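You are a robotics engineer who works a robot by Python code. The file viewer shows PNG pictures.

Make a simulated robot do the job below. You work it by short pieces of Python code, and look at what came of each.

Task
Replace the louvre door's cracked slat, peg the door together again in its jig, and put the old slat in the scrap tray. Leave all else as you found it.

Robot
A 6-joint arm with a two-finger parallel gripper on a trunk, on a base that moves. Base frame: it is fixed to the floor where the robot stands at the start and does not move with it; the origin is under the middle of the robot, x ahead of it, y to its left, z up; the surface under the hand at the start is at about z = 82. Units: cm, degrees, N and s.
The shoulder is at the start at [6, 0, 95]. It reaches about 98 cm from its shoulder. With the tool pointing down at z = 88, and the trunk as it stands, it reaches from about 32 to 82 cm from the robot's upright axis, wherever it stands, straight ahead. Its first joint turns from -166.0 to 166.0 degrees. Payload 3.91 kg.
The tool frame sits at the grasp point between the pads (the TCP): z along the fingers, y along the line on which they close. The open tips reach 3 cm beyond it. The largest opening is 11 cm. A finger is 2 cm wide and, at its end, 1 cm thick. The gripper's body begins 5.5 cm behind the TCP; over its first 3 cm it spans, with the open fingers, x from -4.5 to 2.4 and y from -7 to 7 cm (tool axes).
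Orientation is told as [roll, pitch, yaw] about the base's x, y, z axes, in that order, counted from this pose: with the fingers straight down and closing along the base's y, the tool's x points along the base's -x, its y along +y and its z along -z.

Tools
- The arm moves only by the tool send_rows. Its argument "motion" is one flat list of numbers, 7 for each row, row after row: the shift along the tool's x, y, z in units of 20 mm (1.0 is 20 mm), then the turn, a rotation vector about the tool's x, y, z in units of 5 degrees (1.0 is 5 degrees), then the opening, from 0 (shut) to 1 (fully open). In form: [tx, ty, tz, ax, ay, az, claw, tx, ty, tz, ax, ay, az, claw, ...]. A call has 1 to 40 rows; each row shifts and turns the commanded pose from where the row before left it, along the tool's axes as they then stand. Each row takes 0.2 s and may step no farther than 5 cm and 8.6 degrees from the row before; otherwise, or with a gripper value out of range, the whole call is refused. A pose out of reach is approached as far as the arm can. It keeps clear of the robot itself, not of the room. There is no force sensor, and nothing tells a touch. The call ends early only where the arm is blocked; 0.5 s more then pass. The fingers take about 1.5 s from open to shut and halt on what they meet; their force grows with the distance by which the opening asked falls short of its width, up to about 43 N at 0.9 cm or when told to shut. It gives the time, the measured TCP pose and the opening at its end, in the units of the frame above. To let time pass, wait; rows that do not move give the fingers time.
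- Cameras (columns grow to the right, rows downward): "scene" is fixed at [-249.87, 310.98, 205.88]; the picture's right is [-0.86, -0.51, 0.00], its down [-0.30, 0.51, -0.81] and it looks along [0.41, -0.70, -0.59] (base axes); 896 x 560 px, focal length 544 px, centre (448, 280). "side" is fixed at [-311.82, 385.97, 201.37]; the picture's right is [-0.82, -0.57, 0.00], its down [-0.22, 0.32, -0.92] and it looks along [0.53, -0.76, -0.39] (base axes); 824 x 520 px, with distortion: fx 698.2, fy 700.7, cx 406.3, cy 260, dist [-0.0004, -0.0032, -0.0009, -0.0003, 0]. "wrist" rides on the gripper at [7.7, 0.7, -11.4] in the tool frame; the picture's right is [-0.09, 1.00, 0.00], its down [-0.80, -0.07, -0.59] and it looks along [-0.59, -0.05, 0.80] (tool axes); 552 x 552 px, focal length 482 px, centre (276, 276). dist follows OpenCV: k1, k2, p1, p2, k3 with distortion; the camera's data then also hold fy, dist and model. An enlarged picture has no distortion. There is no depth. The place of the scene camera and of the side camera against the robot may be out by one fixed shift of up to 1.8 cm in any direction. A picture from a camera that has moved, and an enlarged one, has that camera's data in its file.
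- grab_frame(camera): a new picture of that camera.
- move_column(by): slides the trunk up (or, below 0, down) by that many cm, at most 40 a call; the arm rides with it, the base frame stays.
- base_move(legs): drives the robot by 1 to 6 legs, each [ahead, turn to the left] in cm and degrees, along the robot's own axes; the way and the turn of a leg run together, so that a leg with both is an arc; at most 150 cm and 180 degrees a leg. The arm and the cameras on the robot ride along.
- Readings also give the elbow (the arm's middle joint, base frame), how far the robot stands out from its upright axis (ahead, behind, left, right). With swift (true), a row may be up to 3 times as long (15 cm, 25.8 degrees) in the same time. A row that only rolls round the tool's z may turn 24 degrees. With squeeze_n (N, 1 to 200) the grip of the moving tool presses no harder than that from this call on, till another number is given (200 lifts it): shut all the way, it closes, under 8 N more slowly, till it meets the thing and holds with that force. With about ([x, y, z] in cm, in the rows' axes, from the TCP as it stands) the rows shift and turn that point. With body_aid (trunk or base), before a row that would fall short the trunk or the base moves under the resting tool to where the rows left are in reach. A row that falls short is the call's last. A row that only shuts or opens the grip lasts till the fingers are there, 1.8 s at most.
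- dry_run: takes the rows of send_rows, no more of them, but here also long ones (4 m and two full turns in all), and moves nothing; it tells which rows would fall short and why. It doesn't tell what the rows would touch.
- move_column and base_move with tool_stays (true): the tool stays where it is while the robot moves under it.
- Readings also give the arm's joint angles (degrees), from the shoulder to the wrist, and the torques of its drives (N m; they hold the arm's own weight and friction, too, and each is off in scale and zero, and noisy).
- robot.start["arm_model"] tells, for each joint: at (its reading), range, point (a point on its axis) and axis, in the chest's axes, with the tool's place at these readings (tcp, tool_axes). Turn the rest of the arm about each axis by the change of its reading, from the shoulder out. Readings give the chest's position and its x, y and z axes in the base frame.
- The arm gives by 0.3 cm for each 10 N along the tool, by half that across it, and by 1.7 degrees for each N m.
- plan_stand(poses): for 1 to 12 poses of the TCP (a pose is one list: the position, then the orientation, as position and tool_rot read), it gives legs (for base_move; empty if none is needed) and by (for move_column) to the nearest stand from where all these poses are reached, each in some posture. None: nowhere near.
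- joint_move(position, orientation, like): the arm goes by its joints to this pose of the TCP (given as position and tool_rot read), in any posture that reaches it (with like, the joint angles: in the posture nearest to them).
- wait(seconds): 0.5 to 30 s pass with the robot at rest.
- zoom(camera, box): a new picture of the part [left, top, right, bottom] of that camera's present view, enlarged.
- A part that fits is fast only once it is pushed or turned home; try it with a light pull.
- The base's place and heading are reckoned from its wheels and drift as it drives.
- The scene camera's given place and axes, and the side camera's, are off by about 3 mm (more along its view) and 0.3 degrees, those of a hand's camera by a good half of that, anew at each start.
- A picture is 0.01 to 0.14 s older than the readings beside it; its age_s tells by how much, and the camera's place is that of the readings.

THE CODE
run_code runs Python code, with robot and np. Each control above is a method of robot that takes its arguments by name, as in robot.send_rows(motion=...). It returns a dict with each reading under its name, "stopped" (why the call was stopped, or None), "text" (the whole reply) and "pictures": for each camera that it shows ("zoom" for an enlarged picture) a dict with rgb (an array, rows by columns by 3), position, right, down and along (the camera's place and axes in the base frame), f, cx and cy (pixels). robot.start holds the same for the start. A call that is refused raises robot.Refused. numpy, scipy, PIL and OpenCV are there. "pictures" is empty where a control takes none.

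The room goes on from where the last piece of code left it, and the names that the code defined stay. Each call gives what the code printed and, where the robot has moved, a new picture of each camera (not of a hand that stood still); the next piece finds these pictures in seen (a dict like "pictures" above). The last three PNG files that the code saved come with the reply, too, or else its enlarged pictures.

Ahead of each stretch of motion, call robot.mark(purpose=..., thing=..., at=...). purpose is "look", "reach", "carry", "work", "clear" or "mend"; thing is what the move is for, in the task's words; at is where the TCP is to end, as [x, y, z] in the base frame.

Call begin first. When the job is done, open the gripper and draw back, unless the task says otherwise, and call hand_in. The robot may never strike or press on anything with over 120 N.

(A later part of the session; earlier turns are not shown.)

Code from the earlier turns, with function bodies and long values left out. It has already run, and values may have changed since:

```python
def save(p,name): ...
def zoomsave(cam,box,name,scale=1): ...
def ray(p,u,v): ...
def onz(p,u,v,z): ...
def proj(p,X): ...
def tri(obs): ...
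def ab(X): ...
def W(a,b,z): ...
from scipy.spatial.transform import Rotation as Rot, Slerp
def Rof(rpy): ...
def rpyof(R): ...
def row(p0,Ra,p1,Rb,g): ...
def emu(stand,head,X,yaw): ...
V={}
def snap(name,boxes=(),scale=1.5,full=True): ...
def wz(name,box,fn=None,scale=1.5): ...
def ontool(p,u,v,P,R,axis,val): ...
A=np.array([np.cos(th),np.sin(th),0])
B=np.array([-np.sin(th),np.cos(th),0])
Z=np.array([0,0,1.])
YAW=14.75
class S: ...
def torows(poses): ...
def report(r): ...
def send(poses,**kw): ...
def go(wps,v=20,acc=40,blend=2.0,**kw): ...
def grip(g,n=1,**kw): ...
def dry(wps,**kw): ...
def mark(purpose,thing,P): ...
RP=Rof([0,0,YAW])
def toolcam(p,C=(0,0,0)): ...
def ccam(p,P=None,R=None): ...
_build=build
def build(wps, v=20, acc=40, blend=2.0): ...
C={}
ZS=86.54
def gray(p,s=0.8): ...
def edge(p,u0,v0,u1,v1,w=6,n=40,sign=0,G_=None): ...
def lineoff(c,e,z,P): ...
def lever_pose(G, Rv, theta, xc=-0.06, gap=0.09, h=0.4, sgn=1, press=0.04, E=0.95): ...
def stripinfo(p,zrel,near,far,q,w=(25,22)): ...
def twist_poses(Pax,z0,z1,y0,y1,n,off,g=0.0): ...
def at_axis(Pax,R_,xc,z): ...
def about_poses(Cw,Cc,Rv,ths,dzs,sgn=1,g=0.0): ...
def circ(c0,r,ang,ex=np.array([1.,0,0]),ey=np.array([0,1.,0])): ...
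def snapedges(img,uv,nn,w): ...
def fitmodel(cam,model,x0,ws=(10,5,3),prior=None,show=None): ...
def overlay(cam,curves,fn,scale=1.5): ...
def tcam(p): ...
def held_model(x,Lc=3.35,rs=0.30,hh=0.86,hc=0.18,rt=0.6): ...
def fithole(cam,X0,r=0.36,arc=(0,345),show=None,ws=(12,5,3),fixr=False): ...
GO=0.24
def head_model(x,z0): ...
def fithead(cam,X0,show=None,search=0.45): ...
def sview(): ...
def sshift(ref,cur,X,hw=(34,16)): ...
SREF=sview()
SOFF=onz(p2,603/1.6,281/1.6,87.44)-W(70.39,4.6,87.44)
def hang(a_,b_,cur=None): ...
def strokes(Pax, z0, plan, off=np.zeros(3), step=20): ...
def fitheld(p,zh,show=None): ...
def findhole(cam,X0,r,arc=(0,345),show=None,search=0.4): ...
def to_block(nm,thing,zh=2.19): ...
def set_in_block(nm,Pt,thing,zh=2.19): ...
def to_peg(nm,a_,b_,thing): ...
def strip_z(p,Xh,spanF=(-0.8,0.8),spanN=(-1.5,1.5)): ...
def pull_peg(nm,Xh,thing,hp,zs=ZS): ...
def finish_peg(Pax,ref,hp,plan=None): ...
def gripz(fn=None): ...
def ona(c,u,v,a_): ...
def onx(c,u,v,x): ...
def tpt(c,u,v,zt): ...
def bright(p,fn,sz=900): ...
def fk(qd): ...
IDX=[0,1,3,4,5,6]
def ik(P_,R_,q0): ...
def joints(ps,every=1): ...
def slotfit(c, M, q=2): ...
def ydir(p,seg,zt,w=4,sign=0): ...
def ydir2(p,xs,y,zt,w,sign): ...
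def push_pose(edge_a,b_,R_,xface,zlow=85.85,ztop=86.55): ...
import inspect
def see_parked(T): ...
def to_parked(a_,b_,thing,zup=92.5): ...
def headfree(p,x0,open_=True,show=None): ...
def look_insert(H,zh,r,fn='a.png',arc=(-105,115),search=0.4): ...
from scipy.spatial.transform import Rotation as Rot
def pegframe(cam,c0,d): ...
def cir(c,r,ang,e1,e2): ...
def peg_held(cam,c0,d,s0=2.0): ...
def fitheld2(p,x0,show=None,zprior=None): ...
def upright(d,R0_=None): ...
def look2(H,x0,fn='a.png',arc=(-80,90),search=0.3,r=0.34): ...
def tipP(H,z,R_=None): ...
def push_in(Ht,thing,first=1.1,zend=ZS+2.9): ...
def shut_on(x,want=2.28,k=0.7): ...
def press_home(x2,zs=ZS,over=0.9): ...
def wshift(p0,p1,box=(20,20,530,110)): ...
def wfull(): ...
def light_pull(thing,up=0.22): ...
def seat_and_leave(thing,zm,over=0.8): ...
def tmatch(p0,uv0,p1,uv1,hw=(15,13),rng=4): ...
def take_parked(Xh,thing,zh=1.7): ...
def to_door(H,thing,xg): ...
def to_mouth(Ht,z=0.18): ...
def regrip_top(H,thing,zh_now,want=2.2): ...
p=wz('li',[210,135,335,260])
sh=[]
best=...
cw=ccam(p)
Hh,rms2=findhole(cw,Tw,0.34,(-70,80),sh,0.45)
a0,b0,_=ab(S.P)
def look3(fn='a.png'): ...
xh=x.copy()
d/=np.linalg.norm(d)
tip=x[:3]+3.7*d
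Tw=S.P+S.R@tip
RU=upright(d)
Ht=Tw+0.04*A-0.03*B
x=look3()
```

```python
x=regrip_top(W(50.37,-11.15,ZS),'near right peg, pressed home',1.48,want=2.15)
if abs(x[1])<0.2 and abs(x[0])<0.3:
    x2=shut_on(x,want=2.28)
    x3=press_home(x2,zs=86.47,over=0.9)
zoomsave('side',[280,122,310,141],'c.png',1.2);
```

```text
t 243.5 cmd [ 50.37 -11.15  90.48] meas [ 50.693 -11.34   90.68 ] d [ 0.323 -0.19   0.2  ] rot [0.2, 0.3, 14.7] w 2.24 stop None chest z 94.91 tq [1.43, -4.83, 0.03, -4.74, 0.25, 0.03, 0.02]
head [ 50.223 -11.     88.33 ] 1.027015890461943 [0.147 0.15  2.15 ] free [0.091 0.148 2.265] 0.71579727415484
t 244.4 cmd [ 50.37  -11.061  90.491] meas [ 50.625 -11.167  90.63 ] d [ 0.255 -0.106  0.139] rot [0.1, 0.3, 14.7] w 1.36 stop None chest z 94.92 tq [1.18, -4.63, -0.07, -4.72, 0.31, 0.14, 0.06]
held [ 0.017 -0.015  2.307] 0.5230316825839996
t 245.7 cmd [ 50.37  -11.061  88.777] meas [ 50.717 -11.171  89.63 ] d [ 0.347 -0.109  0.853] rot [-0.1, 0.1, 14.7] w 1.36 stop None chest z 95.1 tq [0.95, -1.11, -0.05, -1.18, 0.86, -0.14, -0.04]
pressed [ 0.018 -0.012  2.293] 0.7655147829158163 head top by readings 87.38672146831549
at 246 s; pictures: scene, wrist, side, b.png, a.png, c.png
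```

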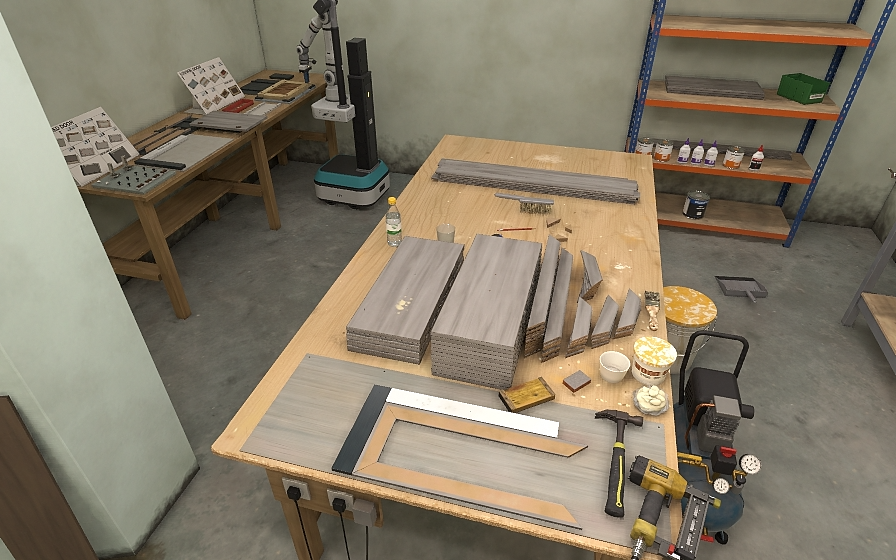

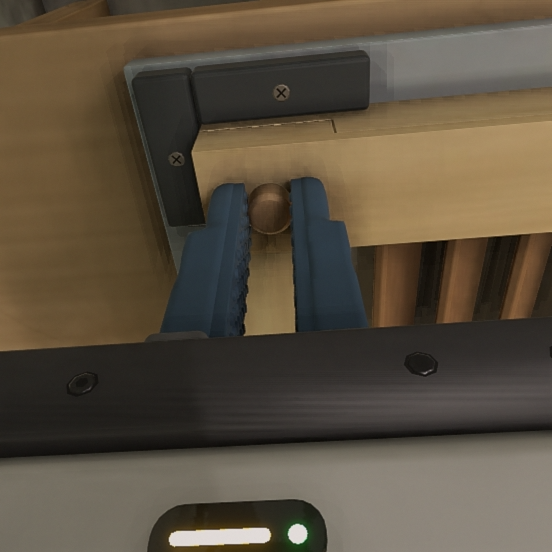

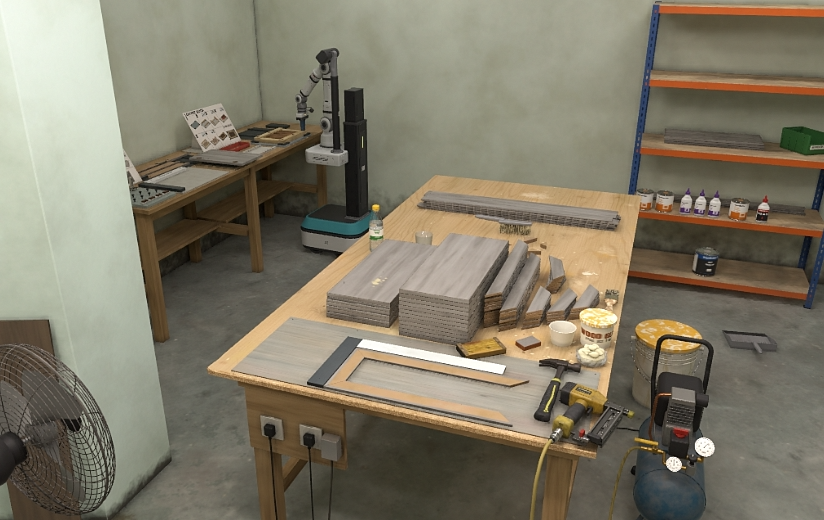

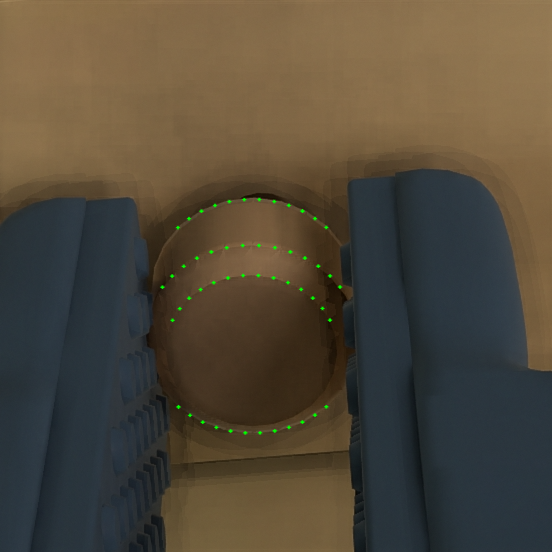

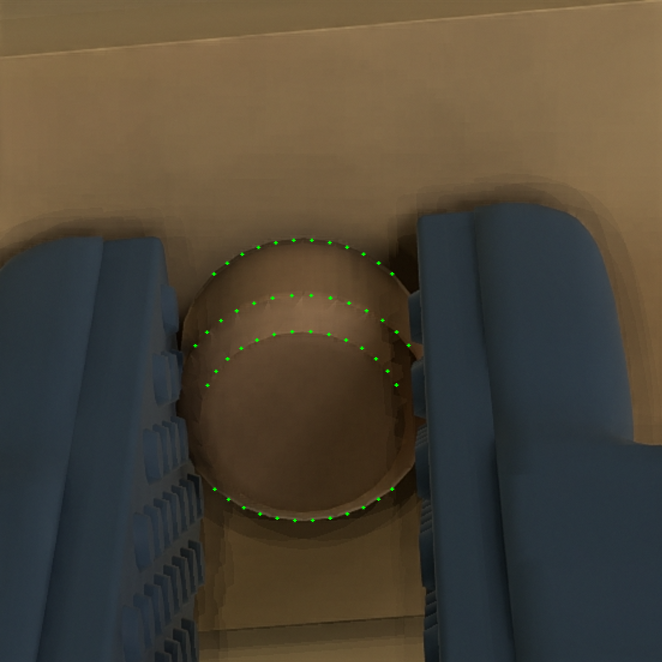

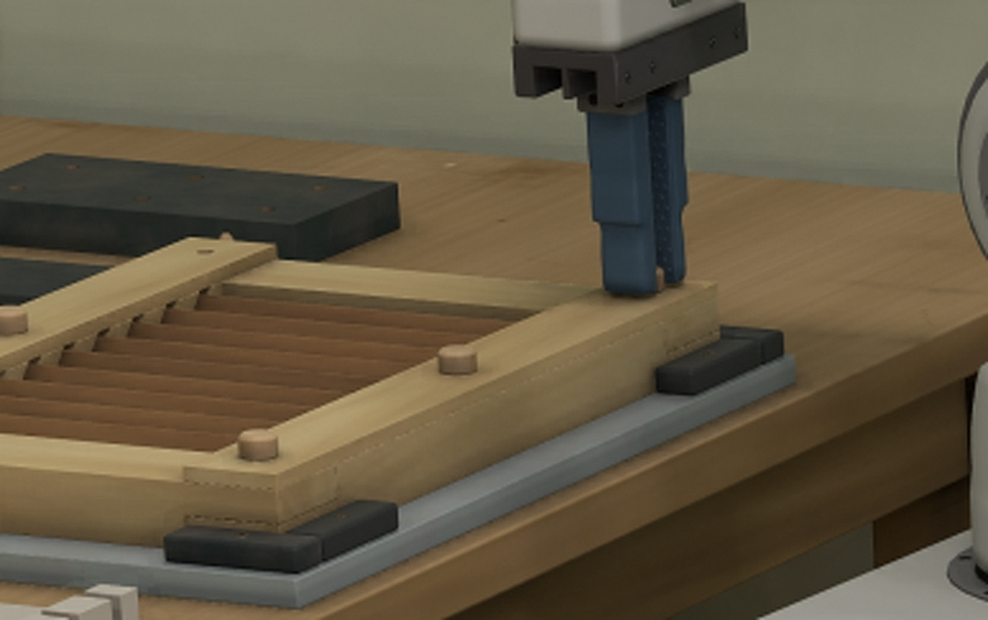

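```python
send([(S.P-Z*0.35,RP,0.0)])
rel=light_pull('near right peg, light pull',up=0.05)
mark('clear','near right peg',np.r_[S.P[:2],92.0])
grip(GO)
T=W(73.5,-18.1,90.5)
mark('mend','the fallen peg',T)
go([dict(P=np.r_[S.P[:2],92.3],v=12,blend=1.4),dict(P=np.r_[T[:2],92.3],blend=1.5),dict(P=T,v=7)],v=22,acc=25)
V['f70']=wfull();C['f70']=ccam(V['f70'])
wz('v70',[190,90,360,260],'a.png',1.5)
cur=sview();print('NR vs first',tmatch(SREF,(699,135),cur,(699,135)),'NM',tmatch(SREF,(588,203),cur,(588,203)),'NL',tmatch(SREF,(469,275),cur,(469,275)))
zoomsave('side',[280,122,310,141],'c.png',1.2);
```

```text
t 246.1 cmd [ 50.37  -11.061  88.427] meas [ 50.742 -11.157  89.54 ] d [ 0.372 -0.095  1.113] rot [0.0, 0.0, 14.7] w 1.37 stop None chest z 95.11 tq [1.36, 0.19, -0.03, 1.14, 0.47, -0.07, 0.02]
t 246.9 cmd [ 50.37  -11.061  89.64 ] meas [ 50.656 -11.206  89.63 ] d [ 0.286 -0.145 -0.01 ] rot [-0.2, 0.3, 14.6] w 1.36 stop None chest z 94.94 tq [0.65, -5.15, -0.13, -5.02, 0.79, 0.24, -0.03]
strip px (-1.85, -3.08, 0.83) head px (-0.05, -0.12, 0.9) head rose against strip by about 0.11 cm
t 247.7 cmd [ 50.37  -11.061  89.64 ] meas [ 50.649 -10.998  89.8  ] d [0.279 0.064 0.16 ] rot [-0.1, -0.2, 14.7] w 2.63 stop None chest z 94.98 tq [1.58, -4.33, -0.01, -4.5, 0.31, 0.06, -0.02]
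t 250.4 cmd [ 73.5 -18.1  90.5] meas [ 73.581 -18.121  90.64 ] d [ 0.081 -0.021  0.14 ] rot [0.0, 0.0, 14.6] w 2.63 stop None chest z 94.97 tq [1.02, -14.65, -0.09, -5.67, 0.21, 0.0, 0.05]
NR vs first (array([698.68, 135.68]), np.float64(0.78)) NM (array([587.44, 203.17]), np.float64(0.99)) NL (array([468.42, 275.03]), np.float64(1.0))
at 250 s; pictures: scene, wrist, side, b.png, a.png, c.png
```

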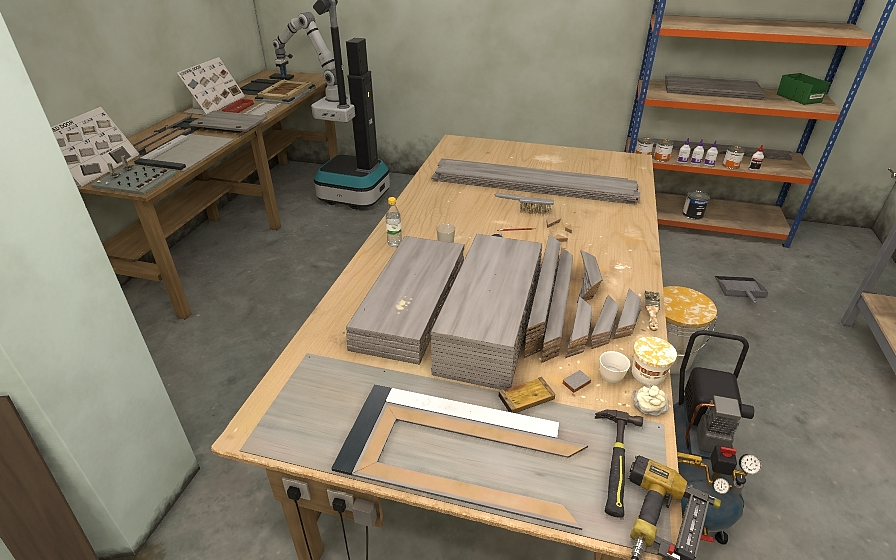

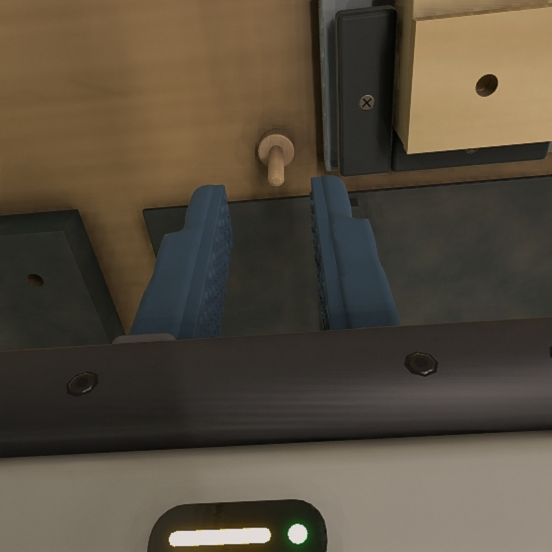

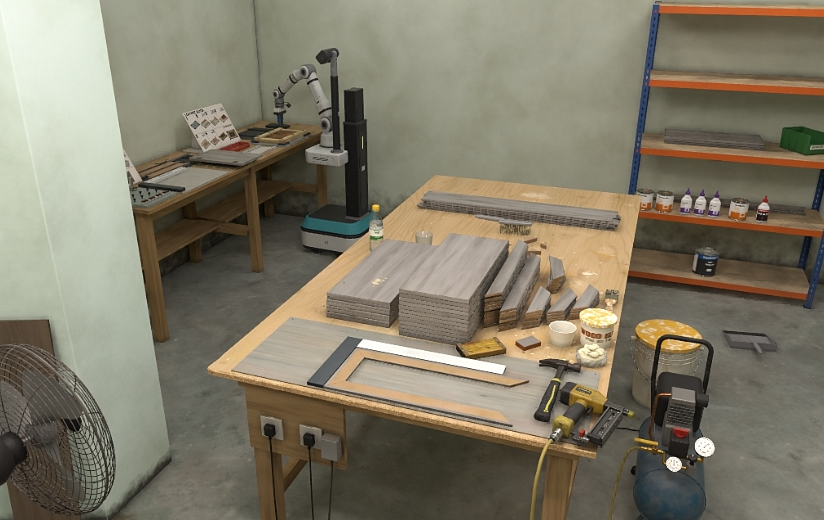

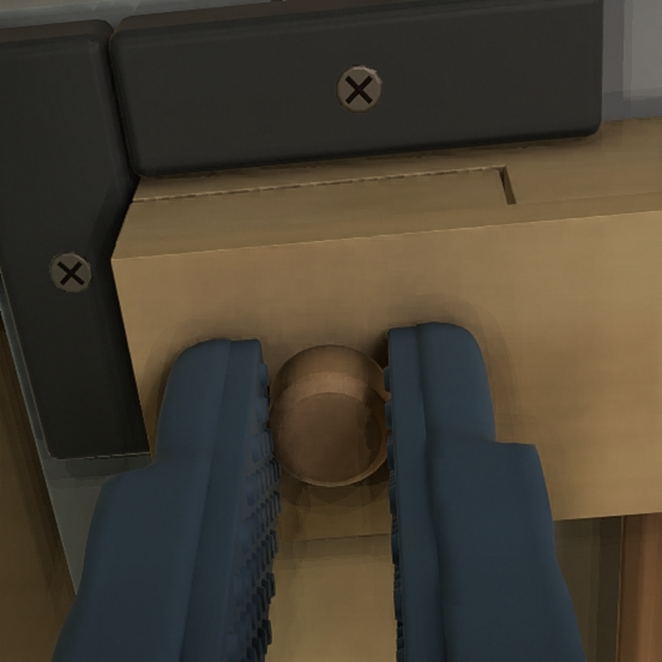

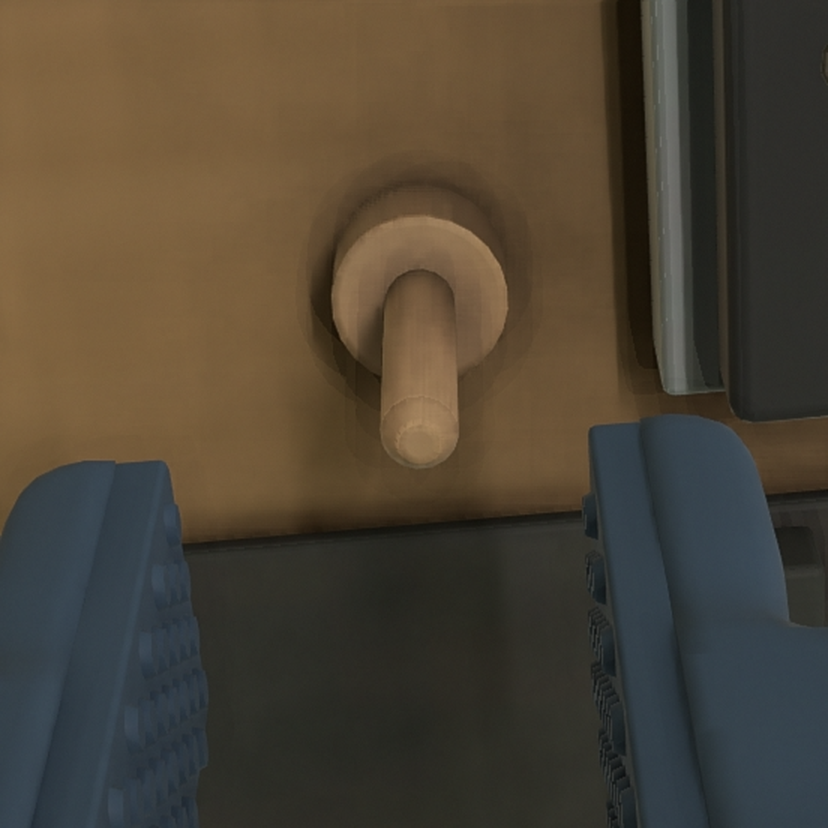

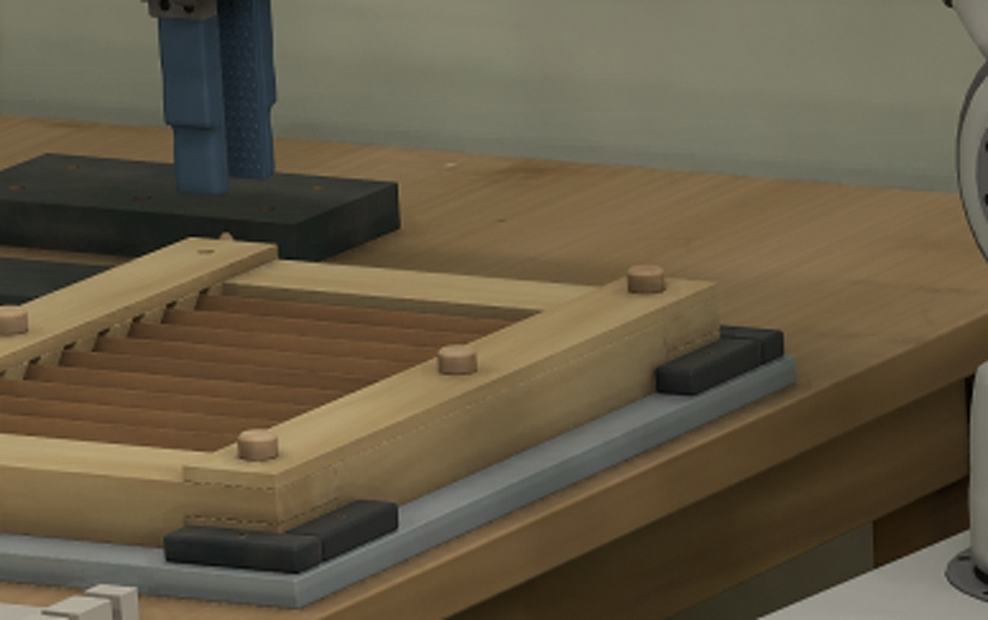

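```python
cw=ccam(V['v70']);sh=[]
def inv_model(x):
    c=np.array([x[0],x[1],0]);e1=-A;e2=B;L=np.linspace
    return [cir(c+Z*(x[2]+0.9),.75,L(-140,140,30),e1,e2),cir(c+Z*(x[2]+3.315),.296,L(110,250,10),e1,e2)]+[np.array([c+Z*(x[2]+t)+sg*.296*B for t in L(1.3,3.0,8)]) for sg in (1,-1)]
X0=onz(cw,420/1.5,299/1.5,82.9)
x,rms=fitmodel(cw,inv_model,[X0[0],X0[1],82.0],ws=(8,4,3),show=sh);print(ab(np.array([x[0],x[1],x[2]])),rms);overlay(cw,sh,'a.png',1.4)
XF=np.array([x[0],x[1],82.0])
for nm,(u,v,z) in dict(plate=(665/1.5,392/1.5,83.2),stop=(738/1.5,419/1.5,84.3),mat=(400/1.5,527/1.5,82.2)).items(): print(nm,ab(onz(cw,u,v,z)))
print([(j.get('at'),j.get('range')) for j in robot.start['arm_model']['joints']] if isinstance(robot.start['arm_model'],dict) and 'joints' in robot.start['arm_model'] else robot.start['arm_model'])
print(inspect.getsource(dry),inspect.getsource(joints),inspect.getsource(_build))
def Rphi(phi,yaw=YAW):
    R0_=Rof([0,0,yaw]);return R0_@Rot.from_rotvec([0,np.radians(phi),0]).as_matrix()
print(Rphi(50)[:,2],Rphi(50)[:,0],rpyof(Rphi(50)))
```

```text
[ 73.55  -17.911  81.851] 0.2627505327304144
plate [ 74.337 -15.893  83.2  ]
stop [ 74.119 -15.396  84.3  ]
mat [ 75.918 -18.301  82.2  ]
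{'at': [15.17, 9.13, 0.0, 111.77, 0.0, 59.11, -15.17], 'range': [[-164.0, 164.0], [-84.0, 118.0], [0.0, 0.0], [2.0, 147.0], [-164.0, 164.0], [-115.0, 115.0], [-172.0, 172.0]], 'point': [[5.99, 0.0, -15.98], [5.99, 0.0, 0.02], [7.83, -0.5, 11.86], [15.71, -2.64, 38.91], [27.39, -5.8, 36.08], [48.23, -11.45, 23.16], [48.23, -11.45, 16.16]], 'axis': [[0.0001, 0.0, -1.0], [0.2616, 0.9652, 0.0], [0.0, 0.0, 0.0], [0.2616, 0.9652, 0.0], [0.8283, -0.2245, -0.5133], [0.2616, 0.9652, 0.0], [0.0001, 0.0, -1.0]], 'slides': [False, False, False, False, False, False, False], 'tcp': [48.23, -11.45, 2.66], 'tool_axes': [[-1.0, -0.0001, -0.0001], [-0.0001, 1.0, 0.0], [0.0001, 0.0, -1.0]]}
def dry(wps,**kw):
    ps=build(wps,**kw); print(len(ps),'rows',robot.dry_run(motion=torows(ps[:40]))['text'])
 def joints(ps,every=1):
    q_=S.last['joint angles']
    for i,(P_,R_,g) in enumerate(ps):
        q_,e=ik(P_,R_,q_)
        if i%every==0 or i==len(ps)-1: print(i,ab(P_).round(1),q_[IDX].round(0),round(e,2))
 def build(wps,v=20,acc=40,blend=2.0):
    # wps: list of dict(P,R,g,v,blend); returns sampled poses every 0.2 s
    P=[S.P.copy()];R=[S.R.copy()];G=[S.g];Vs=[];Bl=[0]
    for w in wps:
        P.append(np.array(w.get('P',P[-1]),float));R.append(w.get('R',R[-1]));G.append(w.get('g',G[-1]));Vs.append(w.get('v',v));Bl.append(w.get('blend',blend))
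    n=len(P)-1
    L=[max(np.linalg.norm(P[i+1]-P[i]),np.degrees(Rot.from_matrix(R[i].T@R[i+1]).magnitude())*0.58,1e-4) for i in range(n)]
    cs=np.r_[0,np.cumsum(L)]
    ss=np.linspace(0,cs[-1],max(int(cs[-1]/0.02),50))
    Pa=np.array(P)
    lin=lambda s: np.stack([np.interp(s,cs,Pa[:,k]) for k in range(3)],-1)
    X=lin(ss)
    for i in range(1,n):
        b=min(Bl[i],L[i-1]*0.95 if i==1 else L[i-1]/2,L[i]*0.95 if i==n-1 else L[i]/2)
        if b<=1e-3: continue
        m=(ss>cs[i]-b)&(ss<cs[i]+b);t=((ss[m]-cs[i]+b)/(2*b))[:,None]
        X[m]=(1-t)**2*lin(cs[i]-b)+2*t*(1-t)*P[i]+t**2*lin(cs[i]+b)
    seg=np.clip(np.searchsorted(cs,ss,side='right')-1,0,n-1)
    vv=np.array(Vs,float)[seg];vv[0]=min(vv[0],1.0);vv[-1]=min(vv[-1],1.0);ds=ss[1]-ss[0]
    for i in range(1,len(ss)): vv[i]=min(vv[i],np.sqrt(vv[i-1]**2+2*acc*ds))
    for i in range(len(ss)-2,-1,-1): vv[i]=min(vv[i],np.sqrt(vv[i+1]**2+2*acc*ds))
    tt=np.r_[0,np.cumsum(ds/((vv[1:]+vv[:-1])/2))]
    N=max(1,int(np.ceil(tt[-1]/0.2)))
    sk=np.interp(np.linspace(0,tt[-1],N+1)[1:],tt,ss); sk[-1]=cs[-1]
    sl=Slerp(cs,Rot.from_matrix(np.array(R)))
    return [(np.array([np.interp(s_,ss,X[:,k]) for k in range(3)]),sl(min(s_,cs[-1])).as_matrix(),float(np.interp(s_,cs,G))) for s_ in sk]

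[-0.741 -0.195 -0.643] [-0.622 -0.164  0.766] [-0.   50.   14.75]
at 250 s; pictures: a.png
```

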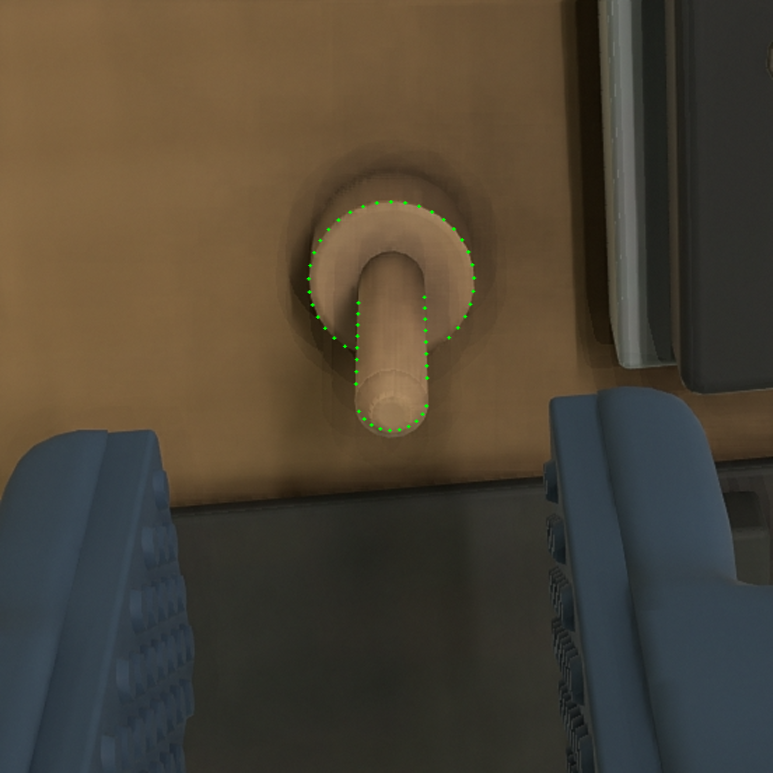

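```python
def chk(nm,Pw,R_,ptool):
    P_=Pw-R_@np.array(ptool);q_=S.last['joint angles']
    sl=Slerp([0,1],Rot.from_matrix([S.R,R_]))
    for t in np.linspace(0.1,1,10): q_,e=ik(S.P+(P_-S.P)*t,sl(t).as_matrix(),q_)
    print(nm,ab(P_).round(1),q_[IDX].round(0),round(e,2))
for yaw in (YAW,YAW-35,YAW-60,YAW-90):
    print('yaw',yaw)
    chk('lay',W(62,-34,82.5),Rphi(50,yaw),[0,0,4.1])
    chk('pick',W(62,-34,82.75),Rphi(-20,yaw),[0.3,0,2.5])
    chk('FR',W(70.42,-11.1,88.5),Rphi(59.4,yaw),[0.3,0,2.5])
    chk('FR high',W(70.42,-11.1,91.5),Rphi(59.4,yaw),[0.3,0,2.5])
```

```text
yaw 14.75
lay [ 65.1 -34.   85.1] [ 25.  49.  80. -21.  97. -22.] 0.0
pick [ 61.4 -34.   85.2] [ 42.  19. 123.  33.  27. -73.] 0.0
FR [ 72.7 -11.1  89.5] [  3.  51.  73.  -6. 115.  -6.] 0.0
FR high [ 72.7 -11.1  92.5] [  3.  48.  73.  -6. 118.  -6.] 0.0
yaw -20.25
lay [ 64.6 -35.8  85.1] [ 34.  53.  72.  -2. 105.  -2.] 0.0
pick [ 61.5 -33.7  85.2] [ 36.  17. 127.   5.  16.  -9.] 0.0
FR [ 72.3 -12.4  89.5] [ 13.  49.  77.  17. 111.  16.] 0.0
FR high [ 72.3 -12.4  92.5] [ 13.  47.  76.  17. 114.  17.] 0.0
yaw -45.25
lay [ 63.6 -36.7  85.1] [ 41.  51.  75.  12. 103.  13.] 0.0
pick [ 61.7 -33.5  85.2] [ 32.  18. 126. -25.  20.  47.] 0.0
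FR [ 71.6 -13.1  89.5] [ 20.  44.  87.  31. 101.  27.] 0.0
FR high [ 71.6 -13.1  92.5] [ 20.  41.  86.  32. 104.  29.] 0.0
yaw -75.25
lay [ 62.  -37.1  85.1] [49. 46. 86. 28. 91. 27.] 0.0
pick [ 62.  -33.4  85.2] [ 28.  21. 121. -33.  32.  87.] 0.0
FR [ 70.4 -13.4  89.5] [ 27.  35. 104.  48.  84.  34.] 0.0
FR high [ 70.4 -13.4  92.5] [ 27.  32. 103.  48.  87.  37.] 0.0
at 250 s; pictures: none, as the robot has not moved
```

```python
YW=YAW-60
G=np.r_[XF[:2],86.35]
mark('mend','the fallen peg, by its shank',G)
go([dict(P=G+[0,0,2.2],g=0.16,v=7),dict(P=G,v=5)],blend=0.8)
p=wz('v71',[190,110,360,280],'a.png',1.4);cw=ccam(p);sh=[]
x,rms=fitmodel(cw,inv_model,[XF[0],XF[1],81.9],ws=(14,8,4,3),show=sh);o=S.R.T@(np.array(x)-S.P);print(ab(np.array(x)),rms,'head top in tool',o);overlay(cw,sh,'b.png',1.0)
```

```text
t 251.8 cmd [ 73.55  -17.911  86.35 ] meas [ 73.789 -18.     86.41 ] d [ 0.239 -0.089  0.06 ] rot [0.0, 0.0, 14.6] w 1.74 stop None chest z 94.97 tq [1.05, -15.16, 0.09, -5.38, 0.27, -0.01, 0.03]
[ 73.471 -17.941  82.005] 0.5431377485147304 head top in tool [ 0.078 -0.03   4.345]
at 252 s; pictures: scene, wrist, side, a.png, b.png
```

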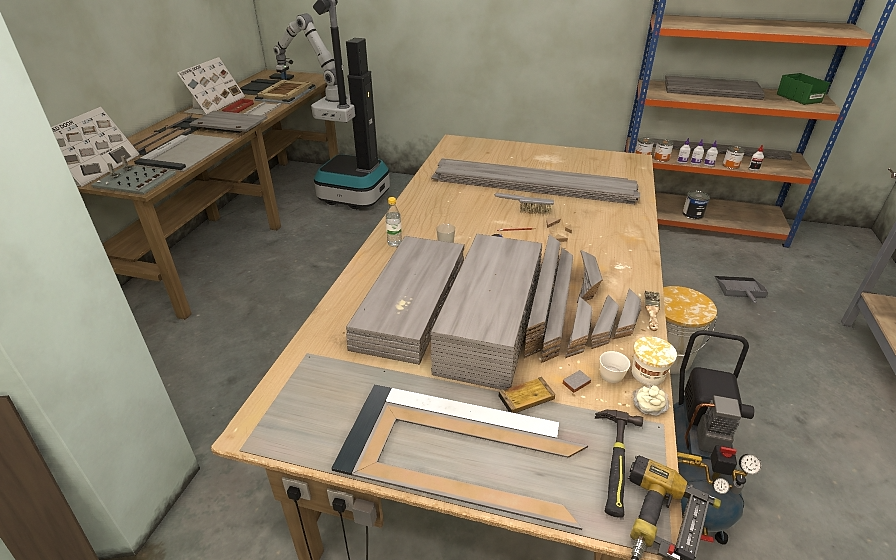

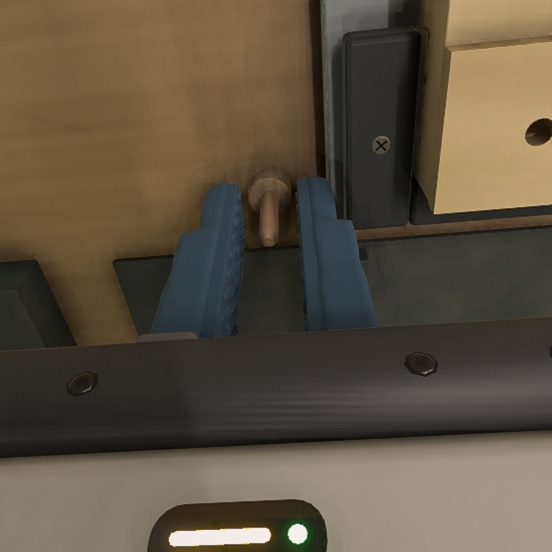

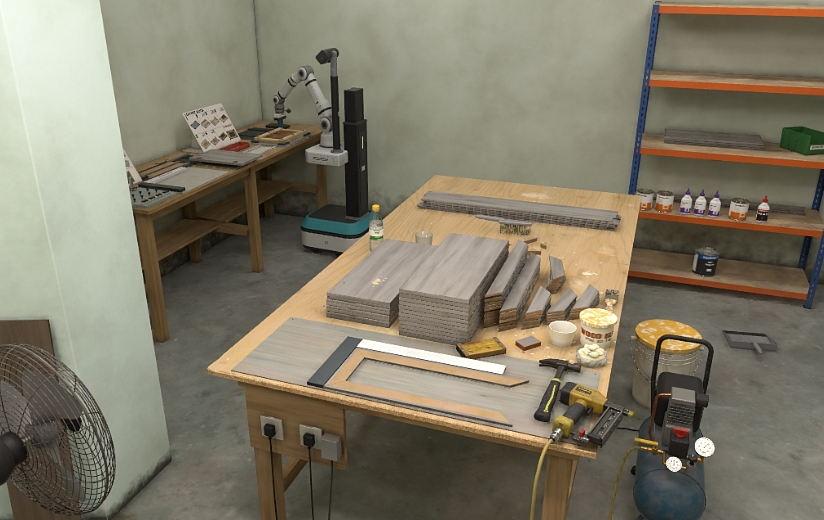

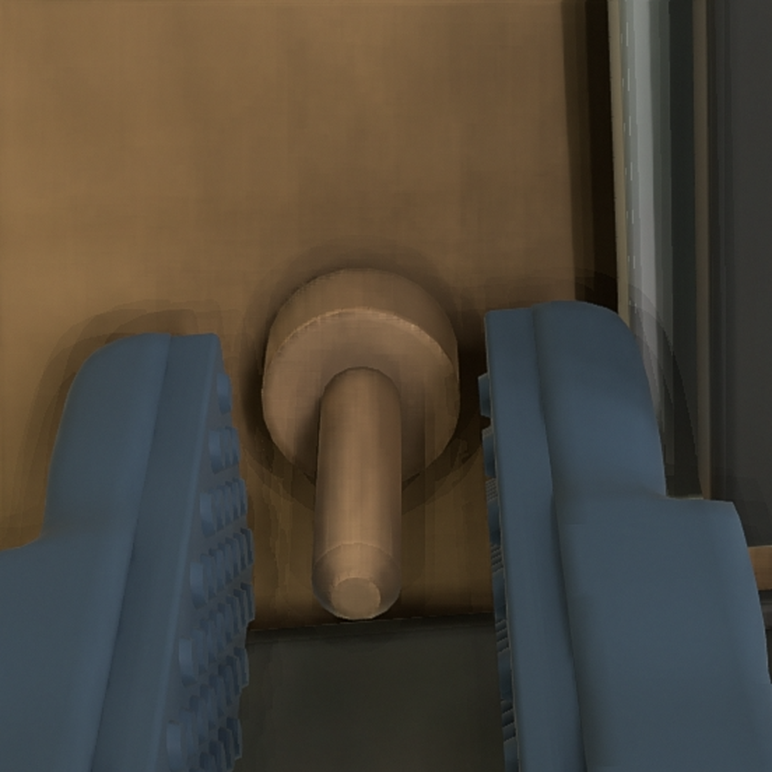

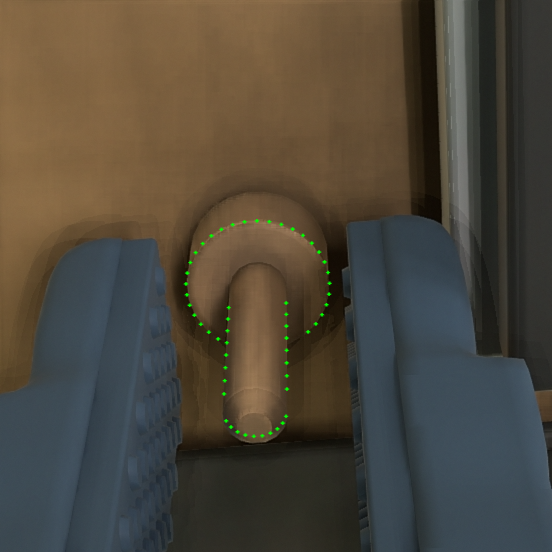

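```python
grip(0.0,squeeze_n=12)
wz('v72',[190,110,360,280],'a.png',1.2)
print(S.last['width'])
assert 0.4<S.last['width']<0.7
RL=Rphi(56,YW);HT=np.array([0.08,0,4.42])
LAY=W(63,-25,82.68)
PL=LAY-RL@HT
wps=[dict(P=S.P+Z*3.0,v=10,blend=1.5),dict(P=PL+Z*2.5,R=RL,blend=1.5),dict(P=PL,v=4)]
ps=build(wps,22,25,2.0);joints(ps,3);print(robot.dry_run(motion=torows(ps))['text'])
```

```text
t 252.9 cmd [ 73.55  -17.911  86.35 ] meas [ 73.833 -17.991  86.43 ] d [ 0.283 -0.08   0.08 ] rot [0.0, 0.1, 14.6] w 0.44 stop None chest z 94.97 tq [1.13, -15.89, 0.06, -5.02, 0.2, 0.11, 0.02]
0.44
0 [ 73.5 -17.9  87. ] [ 13.  26. 106.  -0.  48. -16.] 0.0
3 [ 72.7 -18.9  89.2] [ 14.  26. 102.   2.  57. -14.] 0.0
6 [ 70.4 -21.6  88.7] [20. 32. 95.  6. 73. -6.] 0.0
9 [ 68.  -24.4  88.2] [26. 38. 89. 11. 88.  2.] 0.0
12 [ 65.8 -27.1  87.8] [33. 44. 85. 16. 99. 12.] 0.0
15 [ 64.9 -28.2  87. ] [ 35.  47.  84.  18. 103.  17.] 0.0
18 [ 64.9 -28.2  85.1] [ 35.  48.  84.  18. 101.  16.] 0.0
every row is in reach
at 253 s; pictures: scene, wrist, side, a.png
```

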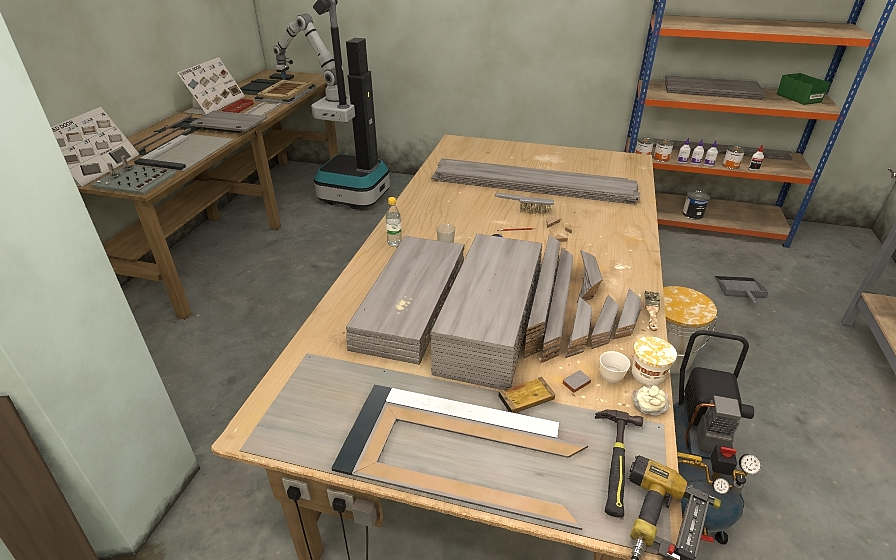

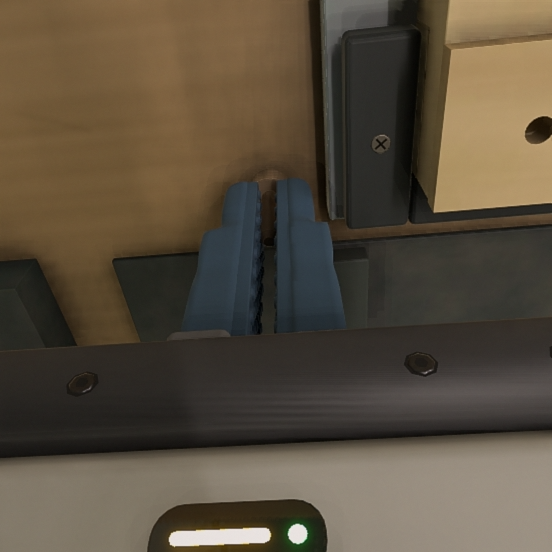

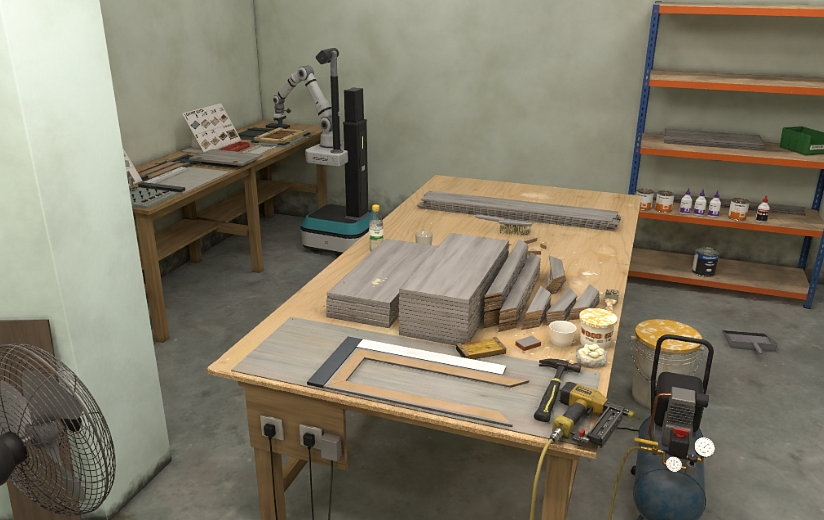

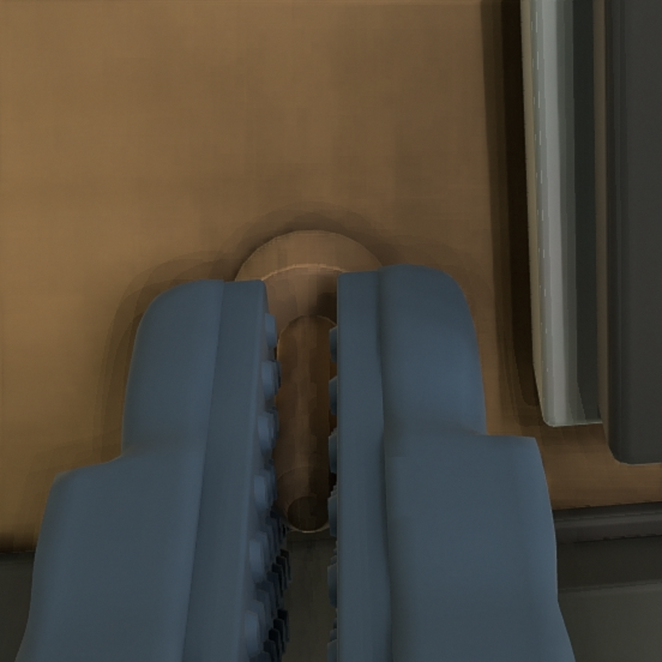

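```python
cur=sview()
for uv in [(500,24),(700,37),(880,44)]: print('bench right edge',ab(onz(cur,*uv,82)-SOFF))
assert max(ab(onz(cur,*uv,82)-SOFF)[1] for uv in [(500,24),(700,37),(880,44)])<-53
mark('mend','the fallen peg, laid on its side',PL)
send(ps)
wz('v73',[190,110,360,280],'a.png',1.2)
zoomsave('side',[275,108,325,140],'c.png',1.2);
```

```text
bench right edge [ 87.274 -48.786  82.   ]
bench right edge [ 71.473 -49.655  82.   ]
bench right edge [ 57.97  -51.547  82.   ]
Traceback (most recent call last):
  File "code124", line 4, in <module>
    assert max(ab(onz(cur,*uv,82)-SOFF)[1] for uv in [(500,24),(700,37),(880,44)])<-53
           ^^^^^^^^^^^^^^^^^^^^^^^^^^^^^^^^^^^^^^^^^^^^^^^^^^^^^^^^^^^^^^^^^^^^^^^^^^^
AssertionError
at 253 s; pictures: 497_zoom.png
```

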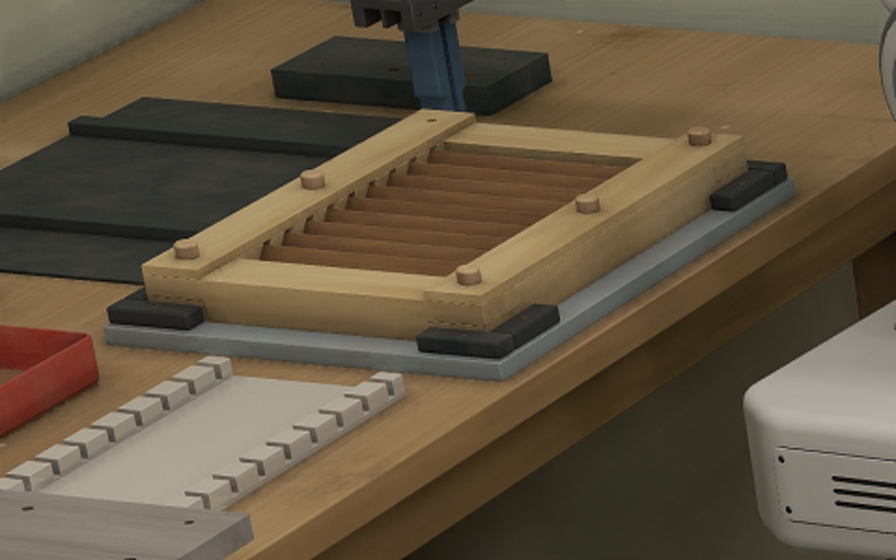

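```python
p=zoomsave('scene',[300,110,500,235],'a.png',1.0)
q=zoomsave('scene',[230,0,390,100],'b.png',1.0)
```

```text
at 253 s; pictures: a.png, b.png
```

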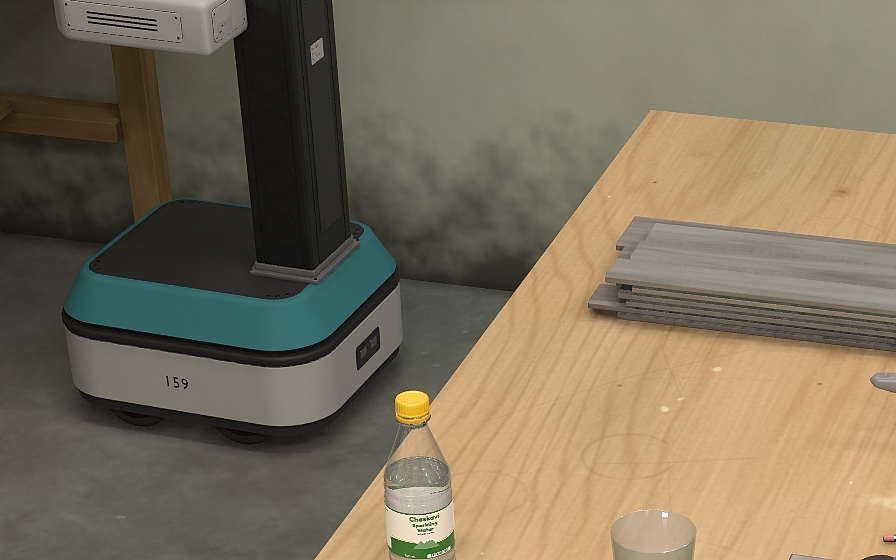

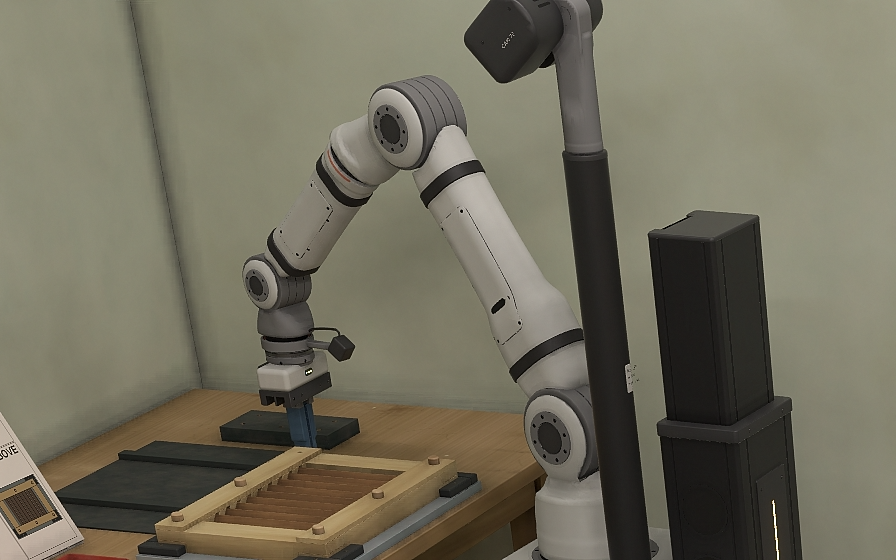

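```python
for uv in [(0,232),(500,290)]: print('wall foot',ab(onz(p,*uv,0)-SOFF))
YW=YAW-55
RL=Rphi(55,YW);LAY=W(61,-21.5,82.68);PL=LAY-RL@HT
print('wrist centre',ab(PL-RL[:,2]*20.5))
chk('lay',LAY,RL,HT);chk('pick',W(61.3,-22,82.75),Rphi(-20,YW),[0.3,0,2.5]);chk('FR',W(70.42,-11.1,91.5),Rphi(59.4,YW),[0.3,0,2.5])
wps=[dict(P=S.P+Z*3.0-B*0.3,v=10,blend=1.5),dict(P=PL+Z*2.5,R=RL,blend=1.5),dict(P=PL,v=4)]
ps=build(wps,22,25,2.0)
for P_,R_,g in ps[::2]: print('head',ab(P_+R_@HT).round(1),'low body corners',min(ab(P_+R_@np.array([x_,y_,-5.5]))[2] for x_ in (-4.5,2.4) for y_ in (-7,7)).round(1))
print(robot.dry_run(motion=torows(ps))['text'])
```

```text
wall foot [ 95.142 -54.112   0.   ]
wall foot [-13.109 -55.618  -0.   ]
wrist centre [ 72.735 -38.259  96.908]
lay [ 63.1 -24.5  85.1] [32. 44. 92. 16. 97. 14.] 0.0
pick [ 61.  -21.5  85.2] [ 17.  11. 137. -36.  20.  68.] 0.0
FR [ 71.7 -13.   92.5] [ 19.  43.  84.  29. 106.  27.] 0.0
head [ 73.5 -18.   82.6] low body corners 92.5
head [ 73.  -18.4  84.9] low body corners 94.5
head [ 70.7 -19.   84.7] low body corners 93.1
head [ 68.  -19.6  84.6] low body corners 91.3
head [ 65.5 -20.2  84.7] low body corners 89.7
head [ 63.2 -20.8  84.9] low body corners 88.3
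head [ 61.6 -21.3  85.1] low body corners 87.4
head [ 61.1 -21.5  84.6] low body corners 86.6
head [ 61.  -21.5  83.3] low body corners 85.2
every row is in reach
at 253 s; pictures: scene, wrist, side
```

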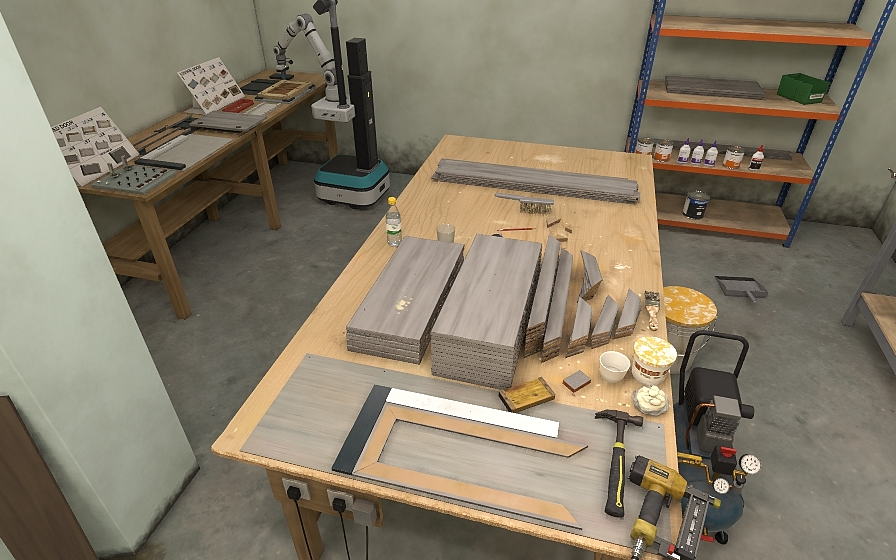

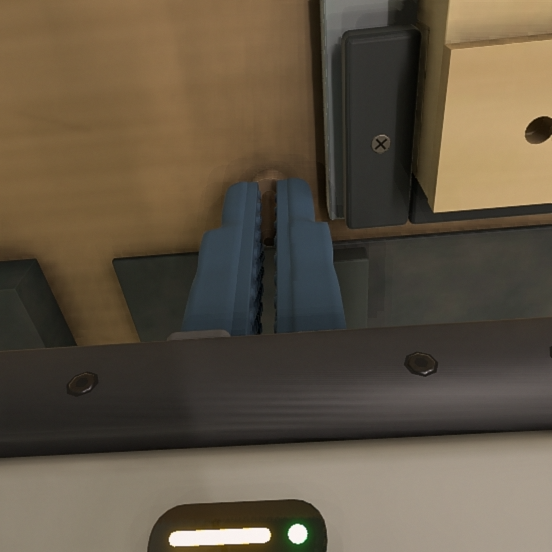

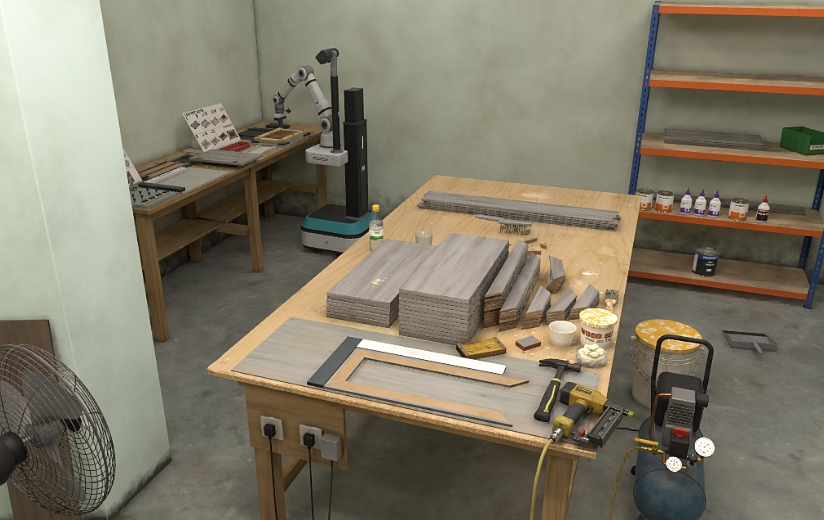

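```python
LAY=W(63,-21.7,82.68);PL=LAY-RL@HT
ps=build([dict(P=S.P+Z*3.0-B*0.3,v=10,blend=1.5),dict(P=PL+Z*2.5,R=RL,blend=1.5),dict(P=PL,v=4)],22,25,2.0)
mark('mend','the fallen peg, laid on its side',PL)
send(ps)
wz('v73',[190,110,360,280],'a.png',1.2)
zoomsave('scene',[260,55,340,105],'c.png',1.2);
```

```text
t 256.9 cmd [ 65.103 -24.703  85.15 ] meas [ 65.314 -24.817  85.26 ] d [ 0.211 -0.113  0.11 ] rot [-0.1, 54.9, -40.3] w 0.5 stop None chest z 94.97 tq [1.32, -20.14, 0.06, -4.17, 0.46, 0.92, 0.0]
at 257 s; pictures: scene, wrist, side, a.png, c.png
```

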